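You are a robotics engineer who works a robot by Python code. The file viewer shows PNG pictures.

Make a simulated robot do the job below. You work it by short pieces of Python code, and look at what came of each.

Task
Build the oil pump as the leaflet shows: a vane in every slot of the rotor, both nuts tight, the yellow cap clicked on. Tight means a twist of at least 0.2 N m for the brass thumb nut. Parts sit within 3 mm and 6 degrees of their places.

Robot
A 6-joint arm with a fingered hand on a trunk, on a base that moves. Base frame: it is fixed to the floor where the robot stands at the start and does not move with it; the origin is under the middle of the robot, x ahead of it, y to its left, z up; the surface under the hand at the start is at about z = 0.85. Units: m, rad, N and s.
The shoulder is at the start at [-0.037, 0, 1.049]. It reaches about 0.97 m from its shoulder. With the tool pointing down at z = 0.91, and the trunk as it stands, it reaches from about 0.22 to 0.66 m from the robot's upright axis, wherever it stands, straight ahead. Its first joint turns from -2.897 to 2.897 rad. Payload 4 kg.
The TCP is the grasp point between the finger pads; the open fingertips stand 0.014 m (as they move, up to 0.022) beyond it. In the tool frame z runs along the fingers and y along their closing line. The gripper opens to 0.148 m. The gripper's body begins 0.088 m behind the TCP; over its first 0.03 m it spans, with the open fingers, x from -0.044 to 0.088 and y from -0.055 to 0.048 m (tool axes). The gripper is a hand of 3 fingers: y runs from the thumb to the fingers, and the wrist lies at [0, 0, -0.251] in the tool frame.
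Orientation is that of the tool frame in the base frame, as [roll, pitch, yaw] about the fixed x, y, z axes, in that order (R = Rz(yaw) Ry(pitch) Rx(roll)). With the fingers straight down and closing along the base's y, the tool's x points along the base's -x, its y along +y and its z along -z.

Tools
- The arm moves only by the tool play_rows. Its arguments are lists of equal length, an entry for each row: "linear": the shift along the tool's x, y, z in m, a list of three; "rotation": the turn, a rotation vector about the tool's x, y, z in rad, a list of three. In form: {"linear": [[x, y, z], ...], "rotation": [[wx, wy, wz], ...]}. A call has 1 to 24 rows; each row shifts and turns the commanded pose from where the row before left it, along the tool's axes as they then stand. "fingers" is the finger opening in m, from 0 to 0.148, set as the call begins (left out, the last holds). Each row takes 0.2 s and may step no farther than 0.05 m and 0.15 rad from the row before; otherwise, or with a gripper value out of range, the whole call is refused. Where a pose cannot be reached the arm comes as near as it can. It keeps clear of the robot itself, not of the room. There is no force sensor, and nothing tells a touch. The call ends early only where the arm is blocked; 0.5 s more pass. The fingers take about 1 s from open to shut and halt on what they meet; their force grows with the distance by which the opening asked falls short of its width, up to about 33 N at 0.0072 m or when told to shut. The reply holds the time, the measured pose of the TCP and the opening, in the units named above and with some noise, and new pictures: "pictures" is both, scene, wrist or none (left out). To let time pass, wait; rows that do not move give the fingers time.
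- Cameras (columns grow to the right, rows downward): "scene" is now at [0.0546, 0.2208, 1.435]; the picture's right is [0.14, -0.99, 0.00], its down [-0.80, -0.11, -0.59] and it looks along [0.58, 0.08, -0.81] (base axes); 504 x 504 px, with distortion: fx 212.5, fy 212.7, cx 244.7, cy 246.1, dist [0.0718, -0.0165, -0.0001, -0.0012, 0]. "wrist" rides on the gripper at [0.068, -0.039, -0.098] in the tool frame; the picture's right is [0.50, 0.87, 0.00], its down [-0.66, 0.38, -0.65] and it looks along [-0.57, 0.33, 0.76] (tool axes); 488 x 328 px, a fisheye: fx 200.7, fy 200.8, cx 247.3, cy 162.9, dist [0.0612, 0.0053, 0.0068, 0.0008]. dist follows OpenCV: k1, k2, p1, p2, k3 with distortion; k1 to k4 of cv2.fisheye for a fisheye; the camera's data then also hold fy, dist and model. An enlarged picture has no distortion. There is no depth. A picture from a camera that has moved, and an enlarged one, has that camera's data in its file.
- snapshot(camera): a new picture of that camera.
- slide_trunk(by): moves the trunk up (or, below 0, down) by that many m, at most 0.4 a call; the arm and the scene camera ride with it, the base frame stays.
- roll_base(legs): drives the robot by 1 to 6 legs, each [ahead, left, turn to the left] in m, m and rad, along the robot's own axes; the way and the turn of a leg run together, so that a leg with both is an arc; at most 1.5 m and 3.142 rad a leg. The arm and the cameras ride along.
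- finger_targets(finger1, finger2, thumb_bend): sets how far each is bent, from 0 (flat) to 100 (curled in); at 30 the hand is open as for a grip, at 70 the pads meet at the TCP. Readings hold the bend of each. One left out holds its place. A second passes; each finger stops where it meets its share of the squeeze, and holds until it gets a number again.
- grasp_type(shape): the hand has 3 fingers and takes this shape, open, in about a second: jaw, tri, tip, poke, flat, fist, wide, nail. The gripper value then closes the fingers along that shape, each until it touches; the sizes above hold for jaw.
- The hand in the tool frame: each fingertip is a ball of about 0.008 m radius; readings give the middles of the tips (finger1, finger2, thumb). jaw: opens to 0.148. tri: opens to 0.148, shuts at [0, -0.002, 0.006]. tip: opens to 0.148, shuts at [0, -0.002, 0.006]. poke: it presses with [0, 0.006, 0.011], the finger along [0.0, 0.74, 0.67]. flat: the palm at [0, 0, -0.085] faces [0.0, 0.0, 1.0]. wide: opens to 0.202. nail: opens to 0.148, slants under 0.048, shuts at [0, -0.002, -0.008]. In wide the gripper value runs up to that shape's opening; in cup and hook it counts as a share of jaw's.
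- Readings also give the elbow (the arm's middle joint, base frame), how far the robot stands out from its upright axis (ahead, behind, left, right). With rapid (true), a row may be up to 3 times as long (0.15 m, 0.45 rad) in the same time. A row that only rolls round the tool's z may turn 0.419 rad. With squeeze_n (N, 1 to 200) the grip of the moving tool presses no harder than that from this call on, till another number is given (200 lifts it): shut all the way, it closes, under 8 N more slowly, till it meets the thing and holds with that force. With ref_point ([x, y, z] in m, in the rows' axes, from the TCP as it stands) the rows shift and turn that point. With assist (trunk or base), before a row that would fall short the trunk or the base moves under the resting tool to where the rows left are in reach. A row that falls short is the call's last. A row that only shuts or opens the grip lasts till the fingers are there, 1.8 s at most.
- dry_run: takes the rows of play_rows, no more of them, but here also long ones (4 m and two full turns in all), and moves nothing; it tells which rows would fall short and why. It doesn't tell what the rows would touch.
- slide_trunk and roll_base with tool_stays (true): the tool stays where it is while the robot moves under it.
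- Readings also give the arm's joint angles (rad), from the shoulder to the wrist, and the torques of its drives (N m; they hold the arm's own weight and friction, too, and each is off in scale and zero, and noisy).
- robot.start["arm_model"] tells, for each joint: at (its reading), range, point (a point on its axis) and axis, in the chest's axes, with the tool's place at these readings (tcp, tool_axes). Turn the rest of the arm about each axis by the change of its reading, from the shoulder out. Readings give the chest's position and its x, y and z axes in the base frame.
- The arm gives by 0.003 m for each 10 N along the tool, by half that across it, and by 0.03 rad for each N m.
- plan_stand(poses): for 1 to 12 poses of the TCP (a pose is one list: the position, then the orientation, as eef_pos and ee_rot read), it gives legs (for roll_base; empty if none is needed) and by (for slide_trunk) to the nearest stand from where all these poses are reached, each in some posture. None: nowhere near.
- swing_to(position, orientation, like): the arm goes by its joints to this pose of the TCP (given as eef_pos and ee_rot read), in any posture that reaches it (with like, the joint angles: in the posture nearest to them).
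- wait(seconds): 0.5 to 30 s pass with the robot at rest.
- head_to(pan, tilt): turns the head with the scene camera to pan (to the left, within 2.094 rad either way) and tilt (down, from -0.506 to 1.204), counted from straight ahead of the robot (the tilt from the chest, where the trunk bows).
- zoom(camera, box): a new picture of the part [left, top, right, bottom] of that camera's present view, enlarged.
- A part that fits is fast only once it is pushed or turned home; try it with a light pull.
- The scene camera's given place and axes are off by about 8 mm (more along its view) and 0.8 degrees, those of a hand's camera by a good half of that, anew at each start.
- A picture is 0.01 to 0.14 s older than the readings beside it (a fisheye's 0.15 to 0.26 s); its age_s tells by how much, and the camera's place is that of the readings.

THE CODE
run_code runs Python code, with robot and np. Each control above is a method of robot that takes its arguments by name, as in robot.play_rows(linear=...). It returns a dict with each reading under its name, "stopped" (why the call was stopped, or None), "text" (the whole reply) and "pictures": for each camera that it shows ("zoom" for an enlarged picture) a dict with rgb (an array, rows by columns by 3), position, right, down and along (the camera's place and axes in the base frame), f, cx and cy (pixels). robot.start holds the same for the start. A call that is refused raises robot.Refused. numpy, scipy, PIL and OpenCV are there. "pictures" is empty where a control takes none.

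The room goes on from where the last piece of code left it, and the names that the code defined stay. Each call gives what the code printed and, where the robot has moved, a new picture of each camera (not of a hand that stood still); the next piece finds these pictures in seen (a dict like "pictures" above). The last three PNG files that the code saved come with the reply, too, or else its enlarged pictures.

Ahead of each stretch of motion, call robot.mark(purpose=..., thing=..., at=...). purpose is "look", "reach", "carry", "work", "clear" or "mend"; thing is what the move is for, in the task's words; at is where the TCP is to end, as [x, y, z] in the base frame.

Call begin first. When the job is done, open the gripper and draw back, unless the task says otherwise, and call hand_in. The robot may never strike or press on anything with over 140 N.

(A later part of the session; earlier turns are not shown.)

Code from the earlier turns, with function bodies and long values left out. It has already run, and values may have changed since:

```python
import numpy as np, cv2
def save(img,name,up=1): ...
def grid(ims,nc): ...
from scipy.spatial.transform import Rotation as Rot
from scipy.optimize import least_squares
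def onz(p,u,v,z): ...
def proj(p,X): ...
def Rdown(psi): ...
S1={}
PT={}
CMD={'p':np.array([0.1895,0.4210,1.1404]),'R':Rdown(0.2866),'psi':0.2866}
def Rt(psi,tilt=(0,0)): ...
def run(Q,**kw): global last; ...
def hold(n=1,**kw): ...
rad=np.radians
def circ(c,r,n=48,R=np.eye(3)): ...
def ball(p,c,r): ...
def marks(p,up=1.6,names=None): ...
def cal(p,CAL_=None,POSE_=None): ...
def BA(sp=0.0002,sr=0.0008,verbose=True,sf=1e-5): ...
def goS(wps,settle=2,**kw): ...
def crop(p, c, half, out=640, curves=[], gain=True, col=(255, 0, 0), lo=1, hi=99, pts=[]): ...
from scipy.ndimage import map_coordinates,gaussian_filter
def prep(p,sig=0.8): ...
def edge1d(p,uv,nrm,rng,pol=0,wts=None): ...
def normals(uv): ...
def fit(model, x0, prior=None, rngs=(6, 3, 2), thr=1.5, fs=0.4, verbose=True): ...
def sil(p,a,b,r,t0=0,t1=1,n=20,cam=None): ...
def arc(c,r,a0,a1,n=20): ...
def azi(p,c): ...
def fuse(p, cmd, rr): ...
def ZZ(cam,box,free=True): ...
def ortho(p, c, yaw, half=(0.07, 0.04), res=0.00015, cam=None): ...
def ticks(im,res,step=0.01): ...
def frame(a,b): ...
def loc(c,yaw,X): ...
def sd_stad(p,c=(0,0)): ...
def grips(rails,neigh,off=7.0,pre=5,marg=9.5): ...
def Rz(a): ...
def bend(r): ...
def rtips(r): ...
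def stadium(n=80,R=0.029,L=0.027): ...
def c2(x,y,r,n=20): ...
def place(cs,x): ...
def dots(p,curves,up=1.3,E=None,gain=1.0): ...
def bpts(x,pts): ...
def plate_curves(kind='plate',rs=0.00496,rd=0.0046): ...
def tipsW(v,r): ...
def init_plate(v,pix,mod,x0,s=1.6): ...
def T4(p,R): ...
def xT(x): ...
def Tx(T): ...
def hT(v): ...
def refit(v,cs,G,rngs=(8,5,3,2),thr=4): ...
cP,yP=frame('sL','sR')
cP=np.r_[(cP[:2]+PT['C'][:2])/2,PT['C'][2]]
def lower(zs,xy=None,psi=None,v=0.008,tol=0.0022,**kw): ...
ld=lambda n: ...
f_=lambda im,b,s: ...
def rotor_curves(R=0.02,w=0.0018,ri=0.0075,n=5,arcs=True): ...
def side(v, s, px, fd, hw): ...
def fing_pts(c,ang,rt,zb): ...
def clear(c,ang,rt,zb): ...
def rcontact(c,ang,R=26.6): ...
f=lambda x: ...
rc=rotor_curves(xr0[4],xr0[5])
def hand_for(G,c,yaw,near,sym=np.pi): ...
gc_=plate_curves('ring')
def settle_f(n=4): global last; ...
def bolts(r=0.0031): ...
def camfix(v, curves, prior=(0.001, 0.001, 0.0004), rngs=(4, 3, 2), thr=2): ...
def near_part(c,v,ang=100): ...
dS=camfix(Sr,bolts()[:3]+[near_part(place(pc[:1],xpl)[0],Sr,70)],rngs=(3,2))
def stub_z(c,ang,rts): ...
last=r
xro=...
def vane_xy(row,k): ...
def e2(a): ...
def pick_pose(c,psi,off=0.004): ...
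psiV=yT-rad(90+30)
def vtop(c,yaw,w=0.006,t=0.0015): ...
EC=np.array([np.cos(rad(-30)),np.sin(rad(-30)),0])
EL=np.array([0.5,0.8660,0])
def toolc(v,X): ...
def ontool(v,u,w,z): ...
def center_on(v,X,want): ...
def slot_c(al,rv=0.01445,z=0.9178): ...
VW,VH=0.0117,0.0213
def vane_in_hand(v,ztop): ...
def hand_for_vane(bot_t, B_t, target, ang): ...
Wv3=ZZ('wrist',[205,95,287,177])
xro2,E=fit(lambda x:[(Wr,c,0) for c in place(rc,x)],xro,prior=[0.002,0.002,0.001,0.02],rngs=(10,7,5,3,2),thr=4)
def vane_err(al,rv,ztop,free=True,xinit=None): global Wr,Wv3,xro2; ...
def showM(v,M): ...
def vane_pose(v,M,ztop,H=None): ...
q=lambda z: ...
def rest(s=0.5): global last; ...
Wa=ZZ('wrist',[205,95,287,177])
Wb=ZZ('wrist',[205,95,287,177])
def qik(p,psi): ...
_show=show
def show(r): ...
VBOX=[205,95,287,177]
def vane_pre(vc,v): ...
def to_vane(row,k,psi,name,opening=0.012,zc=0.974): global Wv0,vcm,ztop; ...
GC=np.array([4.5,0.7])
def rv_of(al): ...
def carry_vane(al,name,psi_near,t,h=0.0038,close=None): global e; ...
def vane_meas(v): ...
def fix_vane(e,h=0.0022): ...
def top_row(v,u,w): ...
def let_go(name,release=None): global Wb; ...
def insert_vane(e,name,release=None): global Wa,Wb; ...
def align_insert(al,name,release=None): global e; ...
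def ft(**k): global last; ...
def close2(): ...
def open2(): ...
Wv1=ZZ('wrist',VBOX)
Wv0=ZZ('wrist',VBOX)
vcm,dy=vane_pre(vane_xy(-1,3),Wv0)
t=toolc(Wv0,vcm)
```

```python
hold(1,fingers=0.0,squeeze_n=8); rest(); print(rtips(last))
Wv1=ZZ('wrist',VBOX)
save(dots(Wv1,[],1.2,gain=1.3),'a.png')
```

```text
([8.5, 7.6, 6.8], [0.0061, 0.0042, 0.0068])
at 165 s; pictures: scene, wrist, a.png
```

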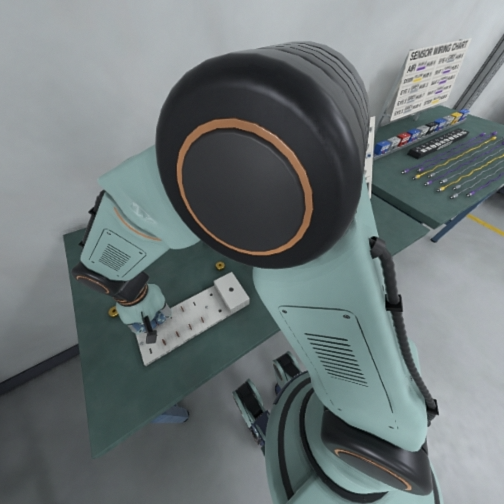

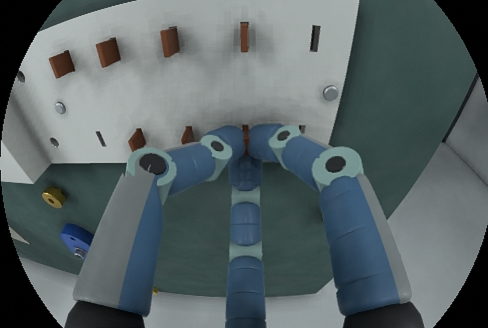

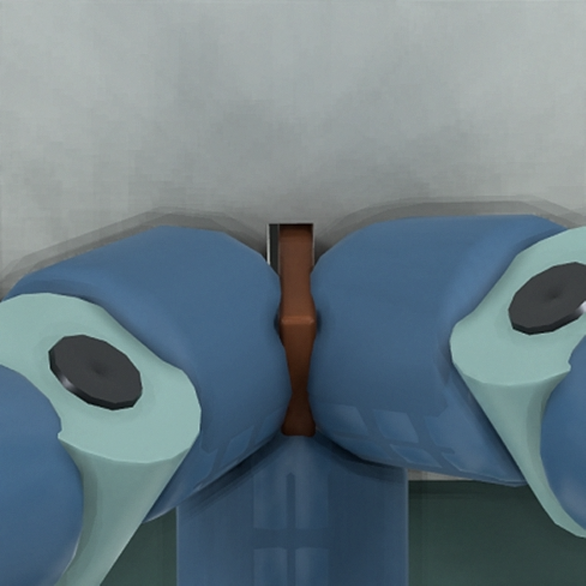

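```python
ztop=0.0012; al=144
e=carry_vane(al,'vane 4',rad(-139),np.r_[GC,1.2],close=lambda:None)
W_h=Wv3
ok=align_insert(al,'vane 4'); print(ok)
save(grid([dots(v,[],1.0,gain=1.4) for v in (W_h,Wa,Wb)],3),'a.png')
```

```text
t 170.0 pos [239.3 159.9 942.9] err [ 0.5  0.1 -0.9] rerr [-2.2  3.4  7.1] psi -139.2 open 0.0012 bend [70.0, 71.0, 70.0] q [0.483, 0.024, 0.0, 2.162, 0.113, 0.799, 0.583] tau [0.84, -10.79, -0.34, -6.03, 0.12, 0.04, 0.0] 
n 115 inl 0.94 med 0.18 x [ 244.99  177.52  918.48 1862.41] sd [0.01 0.03 0.06 0.56]
in hand [  4.27   1.17   1.2  -22.7    4.43   3.33] res [-0.  -0.  -0.   0.3 -0.3  0.  -1.1  0. ] w 28.0 29.5
{'rad': -1.55, 'lat': 0.55, 'h': 2.62, 'yaw': 28.58, 'roll': -6.31, 'pitch': -1.33}
n 121 inl 0.91 med 0.19 x [ 245.45  177.58  917.96 1864.26] sd [0.01 0.02 0.06 0.52]
in hand [  4.21   1.26   1.2  -25.76   4.59  13.92] res [-0.  -0.  -0.   0.3 -0.3  0.  -1.3  0.1] w 27.6 29.4
{'rad': 0.1, 'lat': 0.39, 'h': 2.64, 'yaw': -0.94, 'roll': -5.82, 'pitch': -12.47}
t 173.8 pos [236.7 159.  932.1] err [-0.6  0.4 -1.1] rerr [-2.1  3.5  3.7] psi -140.8 open 0.0007 bend [71.0, 71.0, 71.0] q [0.485, 0.044, 0.0, 2.178, 0.119, 0.768, 0.607] tau [0.99, -11.0, -0.29, -5.69, 0.13, 0.03, 0.0] 
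top row 267 was 272.7
rotor yaw 0.02
vane rows 0 283
True
at 175 s; pictures: scene, wrist, a.png
```

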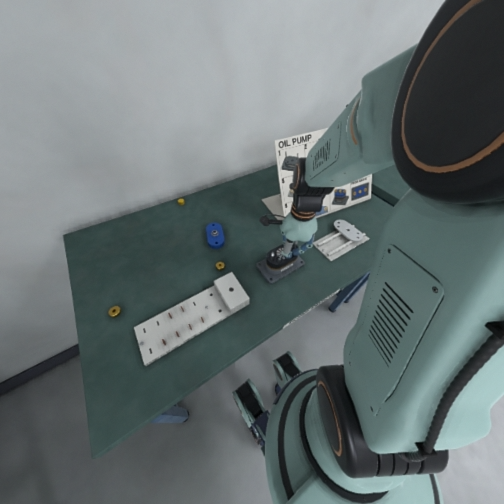

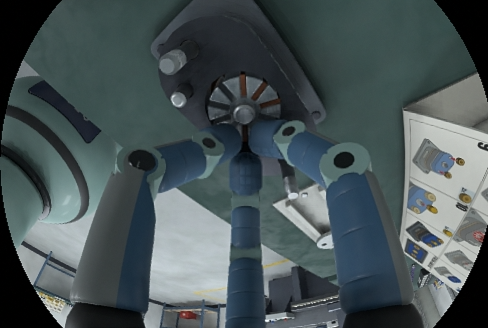

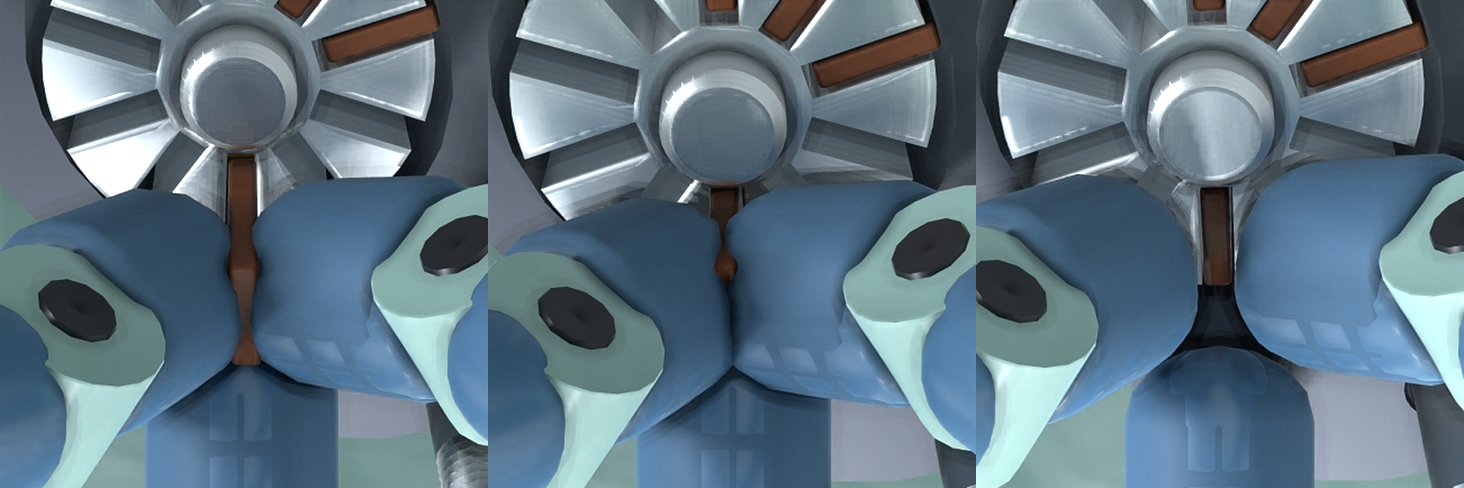

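```python
def vane_pre(vc,v):
    rgb=v['rgb'].astype(float); red=gaussian_filter(rgb[...,0]-0.5*(rgb[...,1]+rgb[...,2]),1)>14
    u,w=proj(cal(v),vc)[0]; band=red[int(w)-25:int(w)+15,int(u)-50:int(u)+50]; xs=np.where(band)[1]; du=xs.mean()+int(u)-50-u
    c0=onz(cal(v),u+du,w,vc[2]); yaw=CMD['psi']+rad(30)
    x,E=fit(lambda x:[(v,c,0) for c in [vtop(np.r_[x[:2],vc[2]],x[2],0.0058,0.00146)[i] for i in (0,2)]],np.r_[c0[:2],yaw],prior=[0.001,0.001,0.02],rngs=(4,2),thr=3,verbose=False)
    c0=np.r_[x[:2],vc[2]]
    # near end of the tray's slot: bright tray to dark slot
    u,w=proj(cal(v),np.r_[c0[:2],0.8628]-e2(yaw)*0.0063)[0]; d=-np.gradient(gaussian_filter(rgb.sum(2),0.7)[:,int(u)-9:int(u)+10].mean(1))
    i0=int(w)-25; yt=i0+np.argmax(d[i0:i0+50])
    c0=c0+e2(yaw)*((onz(cal(v),u,yt,0.8628)-c0)@e2(yaw)+0.0063)
    return c0,x[2]-yaw
psiV2=psiV-np.pi
t=to_vane(1,0,psiV2,'vane 5')
save(dots(Wv0,vtop(vcm,CMD['psi']+rad(30),0.0058,0.00146),1.2,gain=1.3),'a.png')
```

```text
t 178.5 pos [120.2 450.1 876.9] err [-0.1  1.5 -0.9] rerr [ 2.3 -1.6  1.3] psi -193.1 open 0.0119 bend [67.0, 67.0, 67.0] q [-0.469, 0.087, 0.0, 2.34, -0.154, 0.557, 2.679] tau [-0.32, -9.91, -0.24, -3.66, 0.04, 0.14, 0.02] 
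vane in tool [2.65 2.62 1.6 ] dyaw -3.2
at 179 s; pictures: scene, wrist, a.png
```

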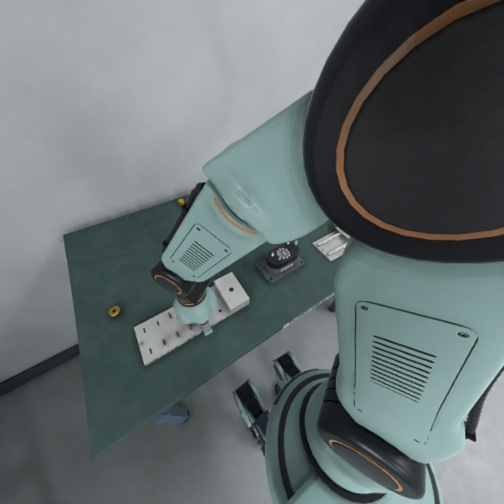

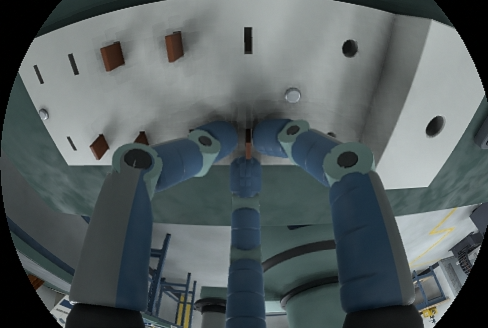

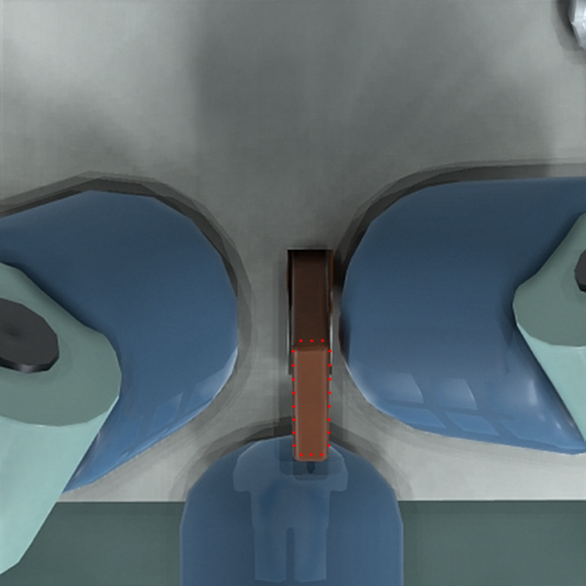

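```python
vcm=vcm+0.0004*e2(CMD['psi']+rad(30)); t=toolc(Wv0,vcm)
_vp=vane_pre
def vane_pre(vc,v):
    c,dy=_vp(vc,v); return c+0.0003*e2(CMD['psi']+rad(30)),dy
OFF2=-(Rdown(psiV2)@((GC[0]-t[0])*EC+(GC[1]-t[1])*EL))*1e-3; print(OFF2)
_vxy=vane_xy
xro[:2]=[0.2446,0.1780]
al=108
e=carry_vane(al,'vane 5',rad(-175),t); W_h=Wv3
ok=align_insert(al,'vane 5'); print(ok)
save(grid([dots(v,[],1.0,gain=1.4) for v in (W_h,Wa,Wb)],3),'a.png')
```

```text
[-0.0016 -0.0025  0.    ]
t 184.0 pos [228.5 168.1 943.7] err [-0.3  0.8 -0.5] rerr [-1.   4.9  1.8] psi -175.1 open 0.0 bend [69.0, 71.0, 70.0] q [0.469, -0.002, 0.0, 2.196, 0.113, 0.794, 1.225] tau [1.04, -10.32, -0.31, -6.12, 0.1, 0.03, 0.01] 
n 115 inl 0.97 med 0.2 x [ 244.84  177.77  918.55 1862.75] sd [0.02 0.02 0.06 0.55]
in hand [  4.83   1.42   1.6  -30.03  16.67 -60.09] res [-0.   0.  -0.   0.4 -0.4  0.  -1.5 -0.6] w 28.1 26.8
{'rad': 0.41, 'lat': -0.06, 'h': 2.73, 'yaw': 34.86, 'roll': -16.68, 'pitch': 63.43}
t 186.3 pos [228.8 167.4 934.3] err [-0.3 -0.2  1.2] rerr [1.4 4.1 4.7] psi -177.1 open 0.0 bend [71.0, 73.0, 70.0] q [0.466, 0.017, 0.0, 2.206, 0.117, 0.764, 1.257] tau [0.74, -9.57, -0.28, -5.47, 0.17, -0.11, 0.02] 
top row 246 was 262.3
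SLIP
False
at 186 s; pictures: scene, wrist, a.png
```

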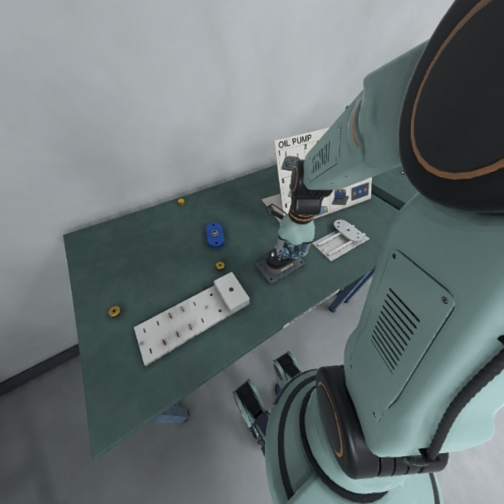

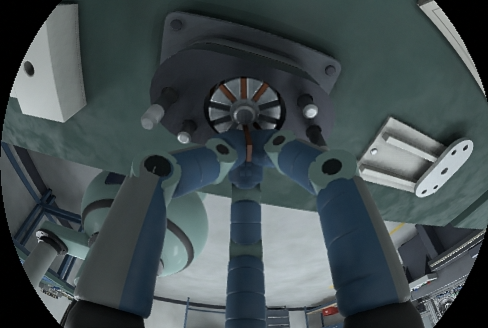

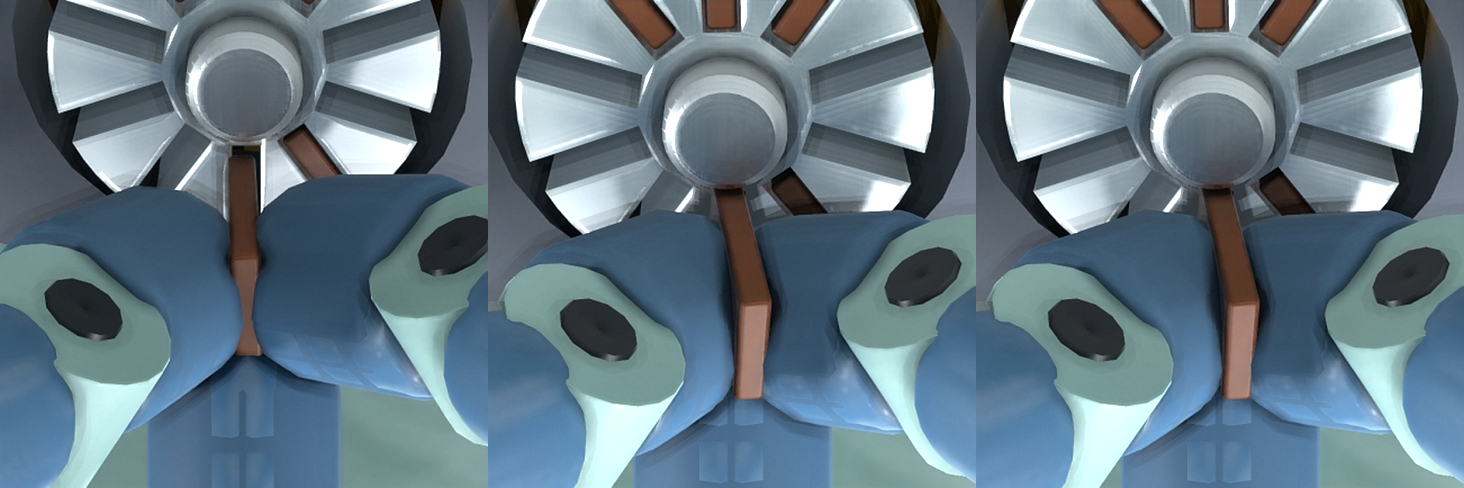

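```python
M=vane_meas(W_h); print({k:np.round(a,1).tolist() for k,a in M.items()})
Wr=ZZ('wrist',[195,65,297,167],free=False); Wc=ZZ('wrist',VBOX,free=False); Sv=ZZ('scene',[240,205,324,289])
xro2,E=fit(lambda x:[(Wr,c,0) for c in place(rc,x)],xro2,prior=[0.002,0.002,0.001,0.03],rngs=(8,5,3,2),thr=4)
print('tcp above rotor',(Wr['tp'][2]-xro2[2])*1e3)
a=np.clip(showM(W_h,M)*1.8,0,255).astype(np.uint8)[:,175:575]
b=np.clip(crop(Wc,(250,285),125,750,gain=False)[0]*1.8,0,255).astype(np.uint8)[:,175:575]
save(np.hstack([a,b,crop(Sv,slot_c(al),70,750,gain=True)[0]]),'a.png')
```

```text
{'b': [241.8, 176.0], 'bw': 28.1, 'yb': 163.0, 't': [244.3, 262.3], 'yw': 261, 'tw': 30.9, 'f': [248.6, 350.0], 'fw': 26.8, 'yf': 353.0}
n 111 inl 0.97 med 0.2 x [ 245.11  177.39  918.3  1852.65] sd [0.02 0.01 0.05 0.53]
tcp above rotor 15.974511498204503
at 186 s; pictures: a.png
```

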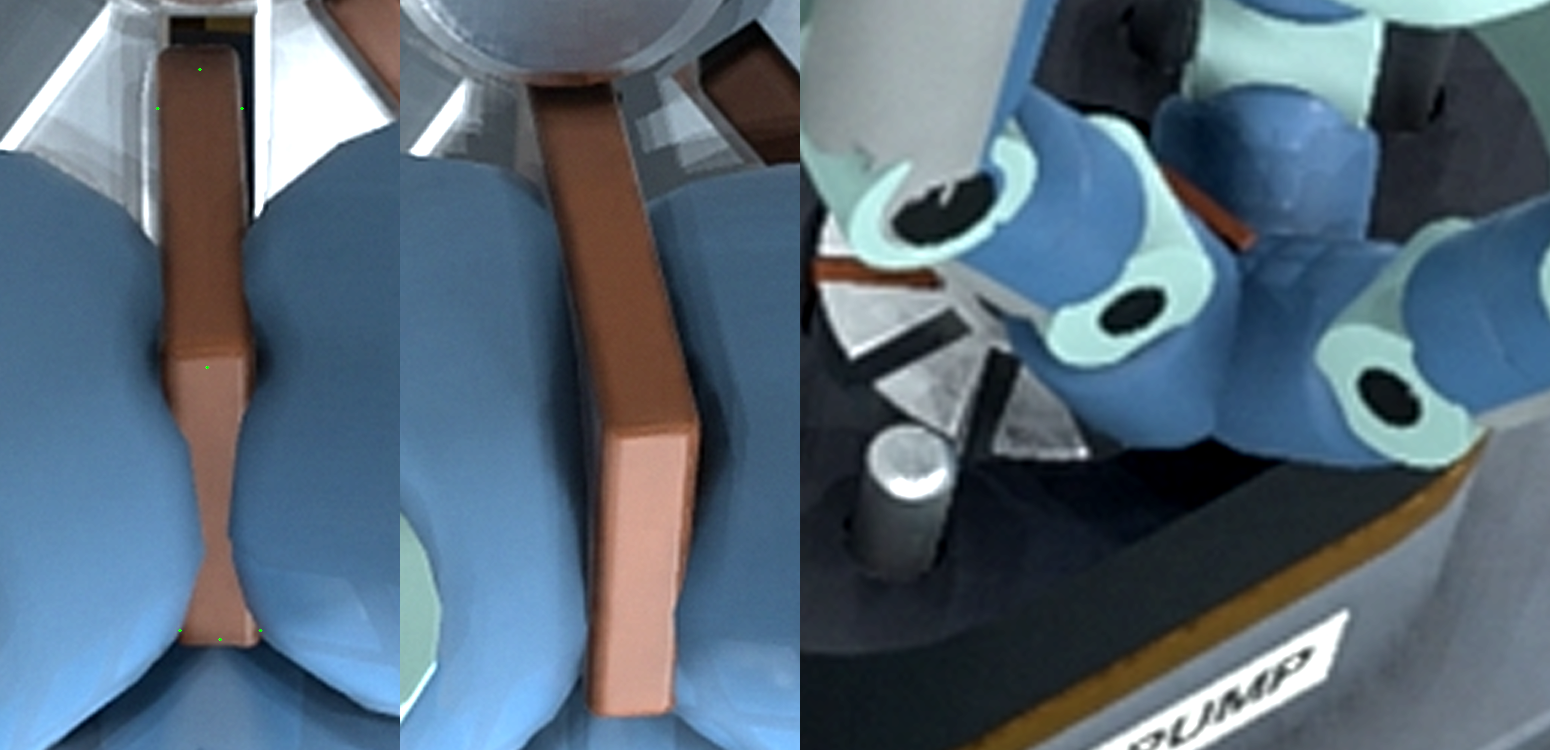

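```python
src=lambda X,Y:(250+(X-400+175-375)/3,285+(Y-375)/3)
def vane_corners(v,obs,x0,zb=None,ztop=None,sz=0.0003):
    # obs: dict name -> pixel ; full 6-dof fit
    c=cal(v); hw,ht=VW/2,0.00148
    L=dict(nl=(hw-0.0001,-ht,0.0001),nr=(hw-0.0001,ht,0.0001),fl=(-hw,-ht,0),fr=(-hw,ht,0),bl=(hw,-ht,VH),br=(hw,ht,VH))
    def frame_(x):
        B=np.stack([EC,EL,[0,0,1]],1)@Rot.from_rotvec([x[4],x[5],x[3]]).as_matrix(); o=x[0]*EC+x[1]*EL+[0,0,x[2]]
        return v['tp']+v['tR']@o,v['tR']@B
    def f(x):
        o,B=frame_(x); P={k:proj(c,o+B@np.array(a))[0] for k,a in L.items()}; r=[]
        for k,q in obs.items():
            if k in P: r+=list((P[k]-q)/0.7)
            else:
                A,B_=(P['bl'],P['nl']) if k=='el' else (P['br'],P['nr']); r.append((A[0]+(B_[0]-A[0])*(q[1]-A[1])/(B_[1]-A[1])-q[0])/0.5)
        if zb is not None: r.append(((o+B@np.array([hw,0,VH]))[2]-zb)/sz)
        if ztop is not None: r.append((x[2]-ztop)/sz)
        return r
    s=least_squares(f,x0,x_scale=1e-3); o,B=frame_(s.x); print('pose',(s.x*1e3).round(2),'res',np.round(s.fun,1)); return s.x,o,B
def err_of(o,B,al,rv):
    a=xro2[3]+rad(al); u,n=e2(a),e2(a+np.pi/2); d=o+B@[0,0,VH]-xro2[:3]
    e=dict(rad=d@u-rv,lat=d@n,h=d[2],yaw=np.arctan2(-B[:,0]@n,-B[:,0]@u),roll=B[:,2]@n,pitch=B[:,2]@u)
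    print({k:round(float(v)*1e3,2) for k,v in e.items()}); e['u'],e['n']=u,n; return e
x5,o,B=vane_corners(Wc,dict(nl=src(607,424),nr=src(699,422),fl=src(590,716),fr=src(677,716),el=src(533,110),er=src(622,110)),[0.004,0.002,-0.005,0,0,0],zb=xro2[2])
err_of(o,B,al,0.0147)
robot.mark(purpose='mend',thing='vane 5',at=(CMD['p']+[0,0,0.003]).tolist())
goS([(CMD['p']+[0,0,0.0042],CMD['psi'])],v=0.003,settle=0); rest(0.6); _show(last); print(last['fingertips'])
Wr=ZZ('wrist',[195,60,297,162]); Wc=ZZ('wrist',VBOX)
xro2,E=fit(lambda x:[(Wr,c,0) for c in place(rc,x)],xro2,prior=[0.002,0.002,0.001,0.03],rngs=(8,5,3,2),thr=4)
save(np.clip(crop(Wc,(250,285),125,750,gain=False)[0]*1.8,0,255).astype(np.uint8),'a.png')
```

```text
pose [  5.3    3.04  -4.83  49.18 133.33  31.13] res [-1.5  0.6  1.7 -0.6 -1.3  1.3  0.9 -1.2  0.1  0.  -0.5]
{'rad': -2.15, 'lat': -0.52, 'h': -0.31, 'yaw': -70.45, 'roll': -132.87, 'pitch': -35.51}
t 187.6 pos [230.3 167.9 936.1] err [ 1.2  0.3 -1.2] rerr [1.4 4.1 4.7] psi -177.1 open 0.0 bend [72.0, 73.0, 70.0] q [0.468, 0.014, 0.0, 2.203, 0.115, 0.773, 1.258] tau [1.03, -10.26, -0.22, -5.95, 0.12, 0.02, 0.02] 
[[0.0032, 0.0038, 0.0036], [-0.0023, 0.0017, 0.0037], [-0.0008, -0.0046, 0.0047]]
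n 114 inl 0.99 med 0.19 x [ 244.91  177.74  918.16 1852.77] sd [0.02 0.01 0.05 0.51]
at 188 s; pictures: scene, wrist, a.png
```

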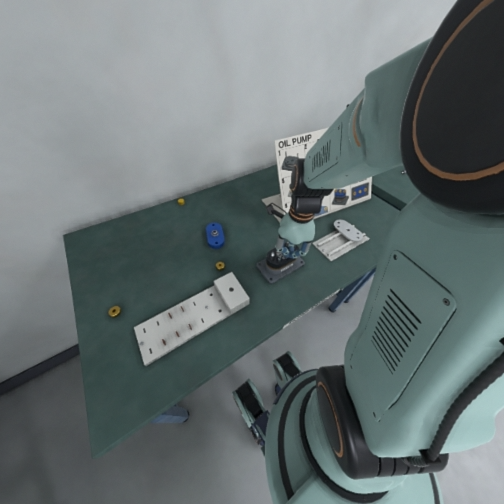

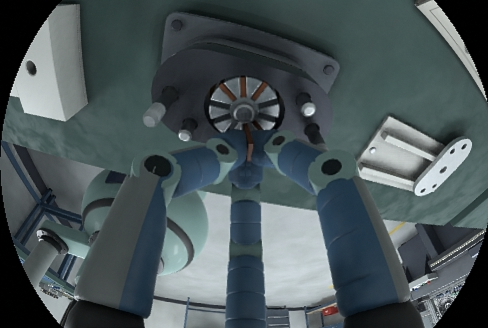

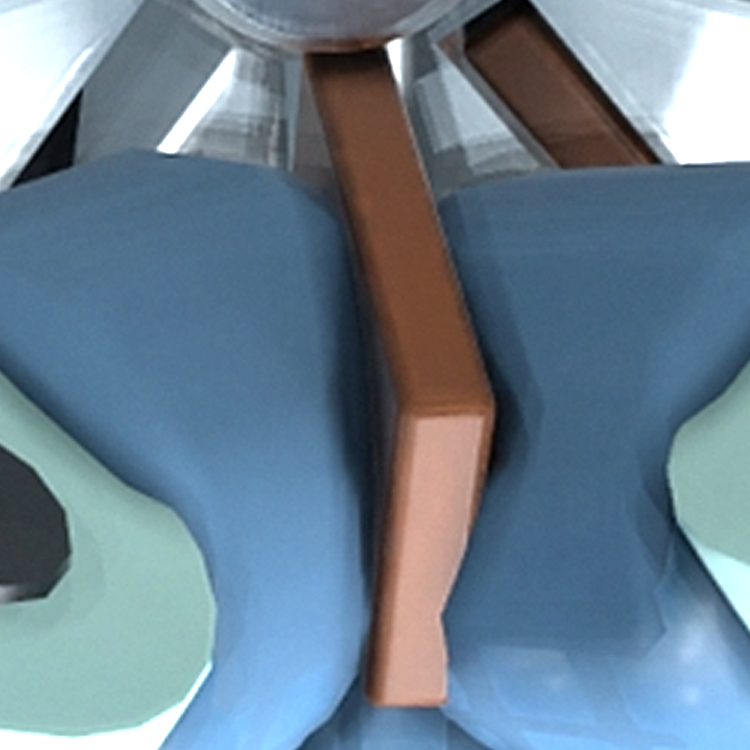

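```python
src=lambda X,Y:(250+(X-375)/3,285+(Y-375)/3)
obs=dict(nl=src(402,407),nr=src(495,404),fl=src(366,706),fr=src(451,706),el=src(311,80),er=src(393,80))
for zt in (-0.0045,-0.0035,-0.0025):
    x6,o,B=vane_corners(Wc,obs,x5,ztop=zt,sz=0.00005); err_of(o,B,al,0.0147); print(proj(cal(Wc),o+B@[VW/2,0,VH])[0],src(345,50))
print('tcp above rotor',(Wr['tp'][2]-xro2[2])*1e3)
```

```text
pose [  5.58   3.35  -4.49 104.43 154.73   0.48] res [-0.9 -0.6  1.2  0.4 -1.6  0.7  1.3 -0.4 -1.4  1.3  0.1]
{'rad': -2.13, 'lat': -0.38, 'h': 2.12, 'yaw': -123.18, 'roll': -155.94, 'pitch': -9.53}
[238.8988 175.0377] (240.0, 176.66666666666669)
pose [  4.82   3.37  -3.5  106.31 149.97 -14.52] res [-0.7 -0.6  0.9  0.6 -1.3  0.5  1.2 -0.4 -0.8  0.8  0.1]
{'rad': -1.04, 'lat': -0.29, 'h': 1.11, 'yaw': -123.94, 'roll': -152.3, 'pitch': 5.57}
[240.092  179.0441] (240.0, 176.66666666666669)
pose [  4.05   3.39  -2.5  108.11 145.08 -29.73] res [-0.5 -0.7  0.5  0.8 -1.   0.3  1.  -0.3 -0.3  0.3  0. ]
{'rad': 0.05, 'lat': -0.21, 'h': 0.11, 'yaw': -124.7, 'roll': -148.58, 'pitch': 20.89}
[241.2721 183.0165] (240.0, 176.66666666666669)
tcp above rotor 18.68793859328943
at 188 s; pictures: none, as the robot has not moved
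```

```python
x6,o,B=vane_corners(Wc,obs,x5,ztop=-0.0042,sz=0.00005); e=err_of(o,B,al,0.0147)
def repose(v,o,B,e,h,dr=0.0):
    bt=v['tR'].T@(o+B@[0,0,VH]-v['tp']); R0=Rt(CMD['psi'],CMD['tilt'])
    dR=Rot.from_rotvec(-e['roll']*e['u']).as_matrix()@Rz(-e['yaw']); x=Tx(T4(np.zeros(3),dR@R0@Rdown(0).T))
    ps=CMD['psi']+(x[3]-CMD['psi']+np.pi)%(2*np.pi)-np.pi; R1=Rt(ps,x[4:6])
    return CMD['p']+(R0-R1)@bt-(e['rad']-dr)*e['u']-e['lat']*e['n']+[0,0,h-e['h']],ps,x[4:6]
p,ps,tl=repose(Wc,o,B,e,0.0032); print((p-CMD['p'])*1e3,ps-CMD['psi'],tl)
goS([(p,ps,tl)],v=0.004,w=0.05,settle=0); rest(0.6); _show(last); print(last['fingertips'])
Wr=ZZ('wrist',[195,60,297,162]); Wc=ZZ('wrist',VBOX); Sv=ZZ('scene',[240,205,324,289])
xro2,E=fit(lambda x:[(Wr,c,0) for c in place(rc,x)],xro2,prior=[0.002,0.002,0.001,0.03],rngs=(12,8,5,3,2),thr=4)
imS,MS=crop(Sv,slot_c(al),70,750,gain=True)
save(np.hstack([np.clip(crop(Wc,(250,285),125,750,gain=False)[0]*1.8,0,255).astype(np.uint8),imS]),'a.png')
```

```text
pose [  5.35   3.36  -4.19 105.   153.32  -4.  ] res [-0.9 -0.6  1.1  0.5 -1.5  0.7  1.3 -0.4 -1.2  1.2  0.1]
{'rad': -1.81, 'lat': -0.35, 'h': 1.82, 'yaw': -123.41, 'roll': -154.86, 'pitch': -5.03}
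[-2.3715  0.304   1.2464] 0.12340642958892545 [-0.1281 -0.0869]
t 189.5 pos [227.4 170.  938.8] err [0.7 2.1 0.3] rerr [-0.6  2.2  1.8] psi -170.0 open 0.0 bend [72.0, 73.0, 70.0] q [0.377, -0.054, 0.0, 2.288, -0.093, 0.644, 1.386] tau [0.63, -9.23, -0.15, -5.86, 0.04, -0.04, -0.01] 
[[0.0032, 0.0038, 0.0036], [-0.0019, 0.0008, 0.0035], [-0.0008, -0.0046, 0.0047]]
n 124 inl 0.95 med 0.19 x [ 245.2   178.42  918.51 1854.73] sd [0.01 0.02 0.05 0.5 ]
at 190 s; pictures: scene, wrist, a.png
```

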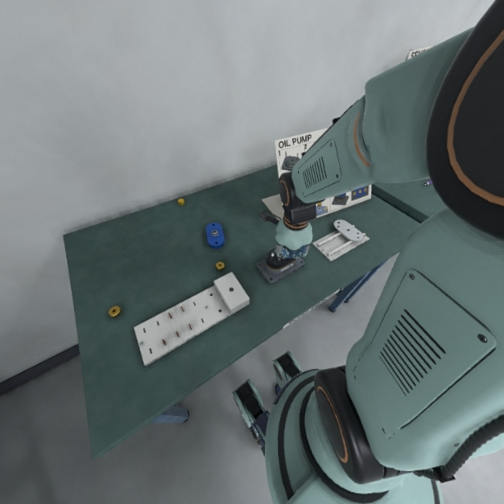

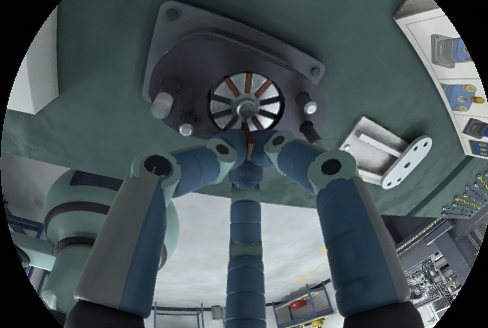

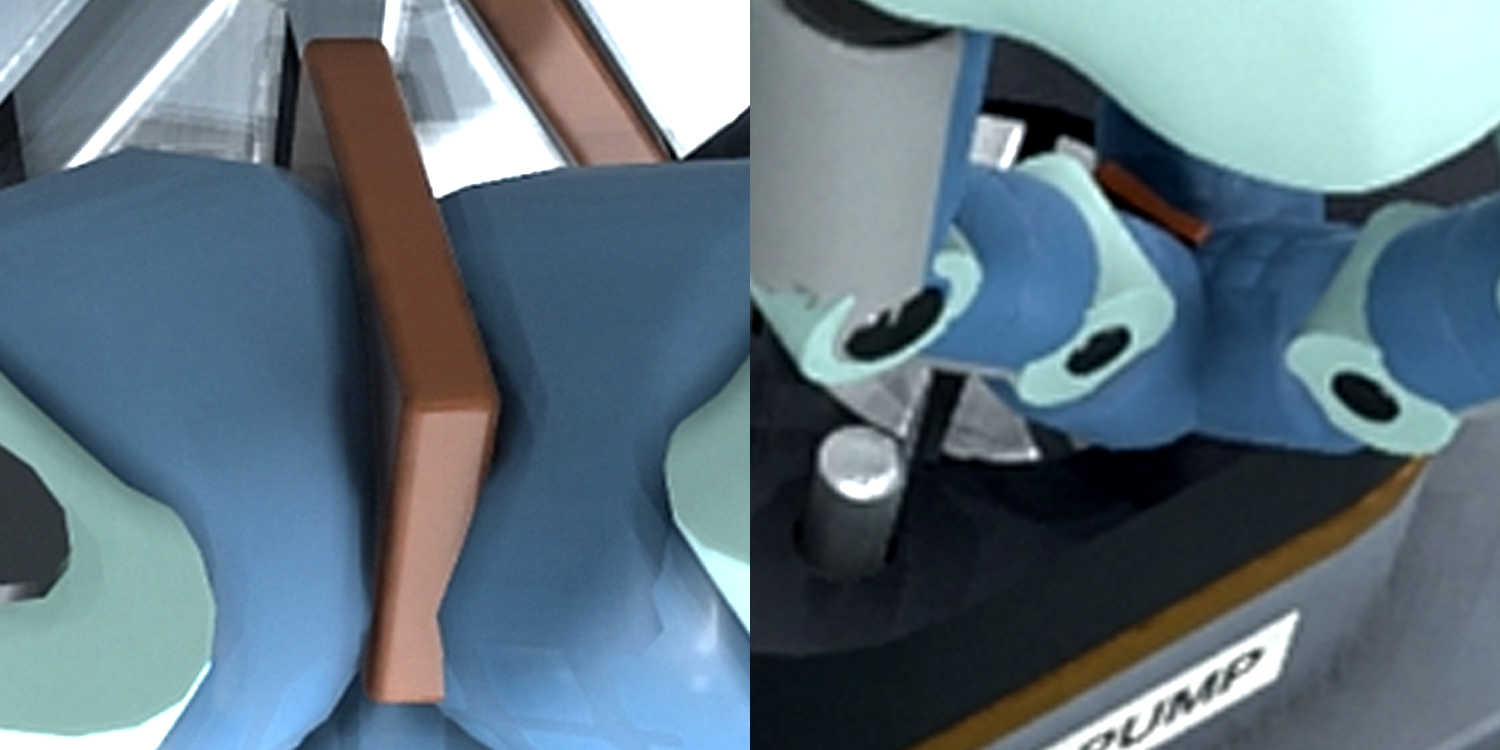

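```python
Mi=cv2.invertAffineTransform(MS); ssrc=lambda X,Y:Mi@np.array([X-750,Y,1])
obs=dict(nl=src(403,404),nr=src(498,400),fl=src(365,701),bl=src(303,40),br=src(385,38))
true_c=np.r_[cP[:2]+dS[:2],0.9182]; sh=true_c-xro2[:3]; print('shift',sh*1e3)
for zt in (-0.005,-0.004,-0.003):
    x7,o,B=vane_corners(Wc,obs,x6,ztop=zt,sz=0.00005); e=err_of(o,B,al,0.0147)
    P=proj(cal(Sv),np.array([o+B@[VW/2,0,0],o-B@[VW/2,0,0]])+sh)@MS[:,:2].T+MS[:,2]+[750,0]; print(P.round(0).tolist())
print((proj(cal(Sv),np.r_[PT['hL'][:2],0.9325])@MS[:,:2].T+MS[:,2]+[750,0]))
x7,o,B=vane_corners(Wc,obs,x6,ztop=-0.004,sz=0.00005)
im,_=crop(Sv,o+sh,25,600,gain=True,curves=[np.array([o+B@[a*VW/2,b*0.0015,0] for a in (-1,0,1) for b in (-1,1)])+sh],col=(0,255,0))
save(im,'a.png')
```

```text
shift [ 0.2512  0.0179 -0.309 ]
pose [  6.09   3.41  -4.99 100.02 152.19   2.24] res [-0.8 -1.2  0.8  0.2  0.1  2.  -0.9 -1.   0.8  0.3  0.3]
{'rad': -0.74, 'lat': -0.43, 'h': 4.21, 'yaw': -0.26, 'roll': 2.95, 'pitch': 6.28}
[[1103.0, 170.0], [1210.0, 236.0]]
pose [  5.39   3.43  -4.   100.96 154.25   9.3 ] res [-0.6 -0.7  0.5  0.6  0.2  0.1 -0.7 -0.6  0.6  0.6  0. ]
{'rad': -0.19, 'lat': -0.25, 'h': 3.25, 'yaw': -0.66, 'roll': 0.53, 'pitch': -0.7}
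[[1109.0, 178.0], [1216.0, 245.0]]
pose [  4.68   3.44  -3.01 101.93 156.33  16.35] res [-0.3 -0.2  0.1  1.1  0.4 -1.7 -0.6 -0.3  0.4  0.9 -0.2]
{'rad': 0.37, 'lat': -0.06, 'h': 2.29, 'yaw': -1.1, 'roll': -1.9, 'pitch': -7.68}
[[1115.0, 187.0], [1222.0, 255.0]]
[[871.7899 456.107 ]]
pose [  5.39   3.43  -4.   100.96 154.25   9.3 ] res [-0.6 -0.7  0.5  0.6  0.2  0.1 -0.7 -0.6  0.6  0.6  0. ]
at 190 s; pictures: a.png
```

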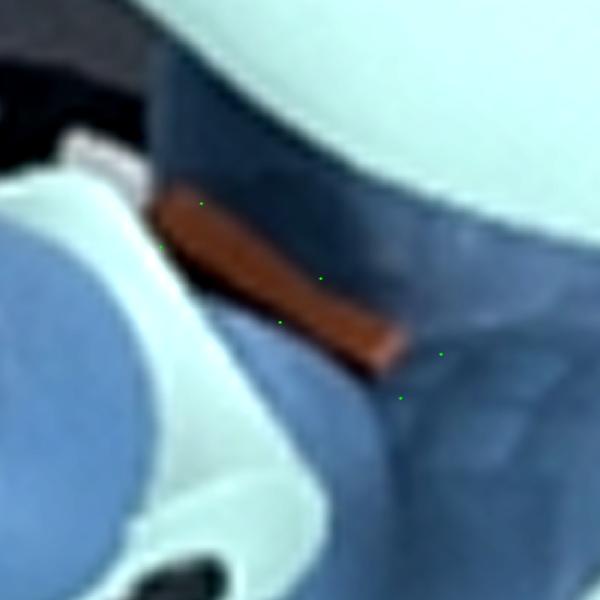

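```python
def seg(a,b,n=8): return PT[a]+(PT[b]-PT[a])*np.linspace(0.1,0.9,n)[:,None]
lab=[seg('lTL','lTR'),seg('lBR','lBL'),seg('lBL','lTL',3),seg('lTR','lBR',3)]
xring=np.r_[cP[:2],0.9182,yP]
cur=bolts()[:3]+lab
dS2=camfix(Sv,cur,prior=(0.002,0.002,0.0001),rngs=(4,3,2)); dS1=camfix(S1['base'],cur,prior=(0.002,0.002,0.0001),rngs=(4,3,2))
ring_o=place(gc_[:1],xring)[0]
dR=camfix(Sv,[near_part(ring_o,Sv,75)],prior=(0.002,0.002,0.0001),rngs=(4,3,2),thr=1)
save(crop(Sv,cP+[-0.02,0.01,0.02],150,900,curves=[c+dS2-dS1 for c in cur+[ring_o,circ(np.r_[PT['hL'][:2],0.9325],0.003,12),circ(PT['sL'],0.0028,12)]],hi=90)[0],'a.png')
```

```text
n 55 inl 0.45 med 0.64 x [ 0.39 -0.85 -0.01] sd [0.09 0.11 0.1 ]
n 54 inl 0.57 med 0.47 x [ 0.39 -1.26 -0.01] sd [0.08 0.09 0.1 ]
n 29 inl 0.86 med 0.22 x [ 0.76  0.07 -0.  ] sd [0.09 0.1  0.1 ]
at 190 s; pictures: a.png
```

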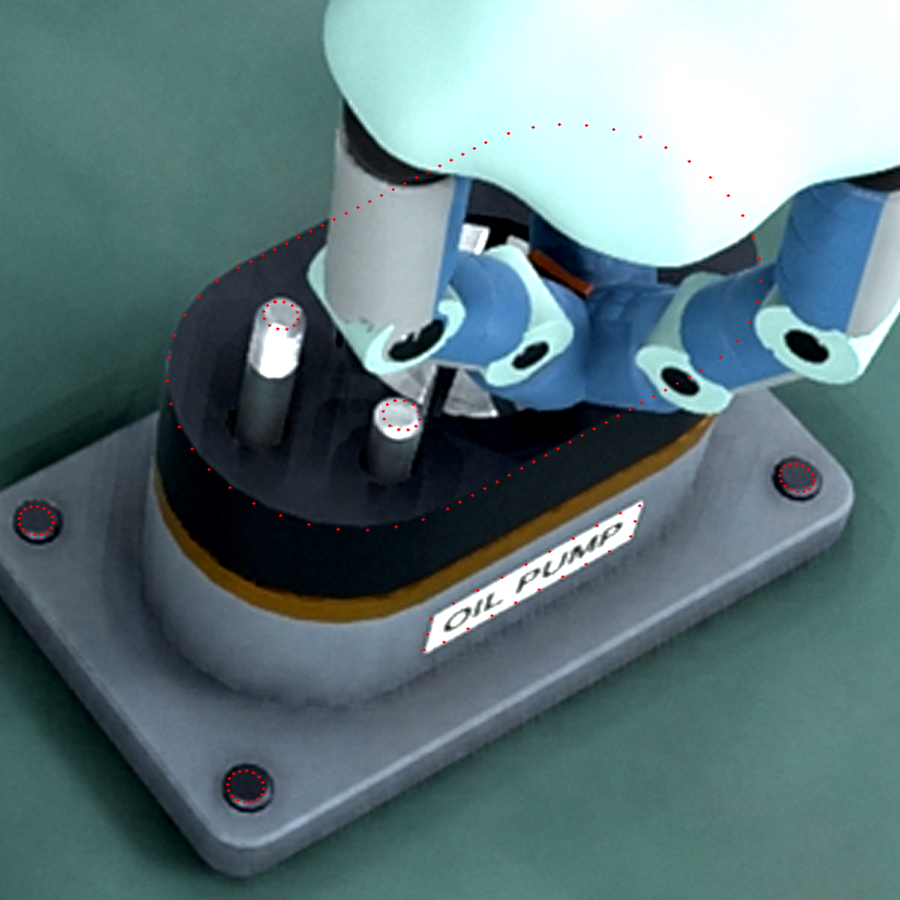

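```python
x7,o,B=vane_corners(Wc,obs,x6,ztop=-0.0044,sz=0.00005); e=err_of(o,B,al,0.0147)
p=CMD['p']-e['rad']*e['u']-e['lat']*e['n']; q=lambda dz:np.r_[p[:2],p[2]-dz,CMD['psi'],CMD['tilt']]
run(np.array([q(0.001),q(0.0022),q(0.0036),q(0.005),q(0.0066)])); rest(0.6); _show(last)
Wd=ZZ('wrist',VBOX)
save(np.clip(grid([crop(v,(250,285),150,600,gain=False)[0] for v in (Wc,Wd)],2)*1.8,0,255).astype(np.uint8),'a.png')
```

```text
pose [  5.67   3.42  -4.39 100.58 153.42   6.48] res [-0.7 -0.9  0.6  0.4  0.2  0.9 -0.8 -0.8  0.7  0.4  0.1]
{'rad': -0.41, 'lat': -0.32, 'h': 3.64, 'yaw': -0.49, 'roll': 1.5, 'pitch': 2.09}
t 191.8 pos [226.7 167.9 932.9] err [0.2 0.5 1. ] rerr [-0.4  1.2 -0.2] psi -170.0 open 0.0 bend [71.0, 71.0, 70.0] q [0.379, -0.044, 0.0, 2.295, -0.094, 0.628, 1.386] tau [0.02, -7.84, -0.28, -5.29, 0.08, -0.09, 0.03]
at 192 s; pictures: scene, wrist, a.png
```

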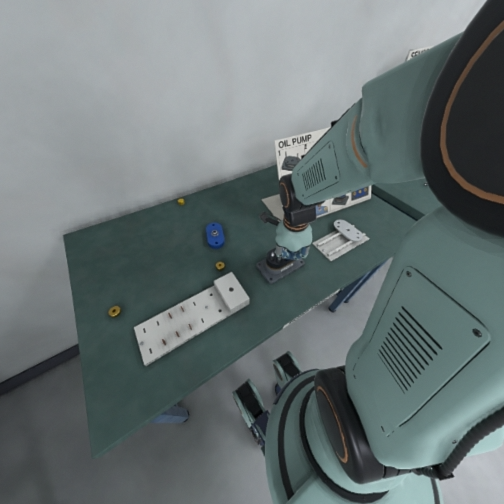

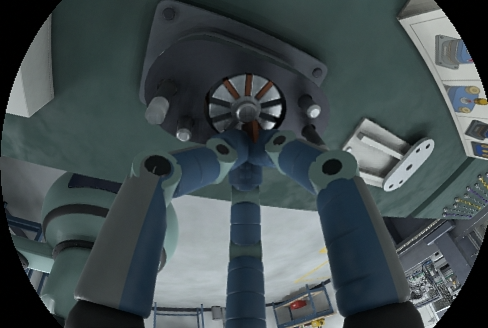

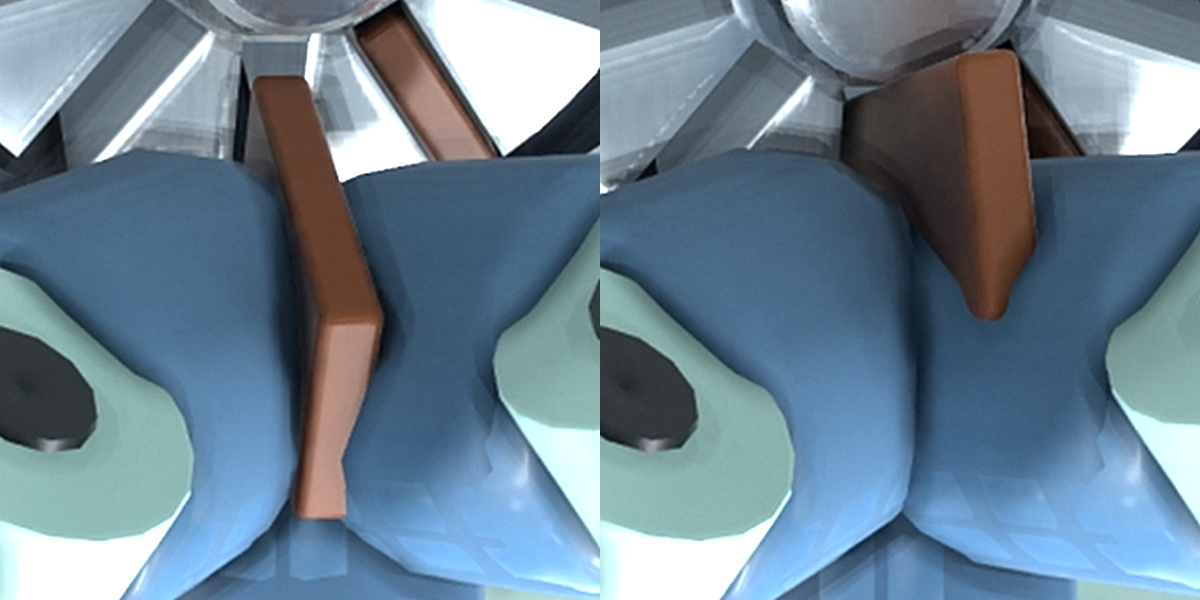

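```python
import inspect
Wm1=ZZ('wrist',[180,70,320,210],False)
Wm2=ZZ('wrist',[205,95,287,177],False)
Sm1=ZZ('scene',[252,217,312,277])
print(last['text'][:1500])
```

```text
clock: 191.8
eef_pos: [0.2267, 0.1679, 0.9329]
ee_rot: [3.0, -0.062, 0.178]
opening: 0.0
shape: jaw
bend: [71.0, 71.0, 70.0]
fingertips: [[0.0047, 0.004, 0.0038], [-0.0044, 0.003, 0.0051], [-0.0008, -0.0046, 0.0047]]
joint angles: [0.379, -0.044, 0.0, 2.295, -0.094, 0.628, 1.386]
joint torques: [0.02, -7.84, -0.28, -5.29, 0.08, -0.09, 0.03]
elbow: [-0.0505, 0.2371, 1.4141]
trunk travel left (down, up): [-0.2, 0.117]
robot x, y, heading: [-0.1007, 0.2349, 0.29]
stands out: [0.388, 0.309, 0.357, 0.26]
chest position: [-0.1639, 0.2113, 1.0535]
chest axes: [[0.9438, 0.2779, -0.1788], [-0.2825, 0.9593, 0.0], [0.1715, 0.0505, 0.9839]]
head pan, tilt: [-0.55, 0.901]
at 192 s; pictures: 441_zoom.png, 442_zoom.png, 443_zoom.png
```

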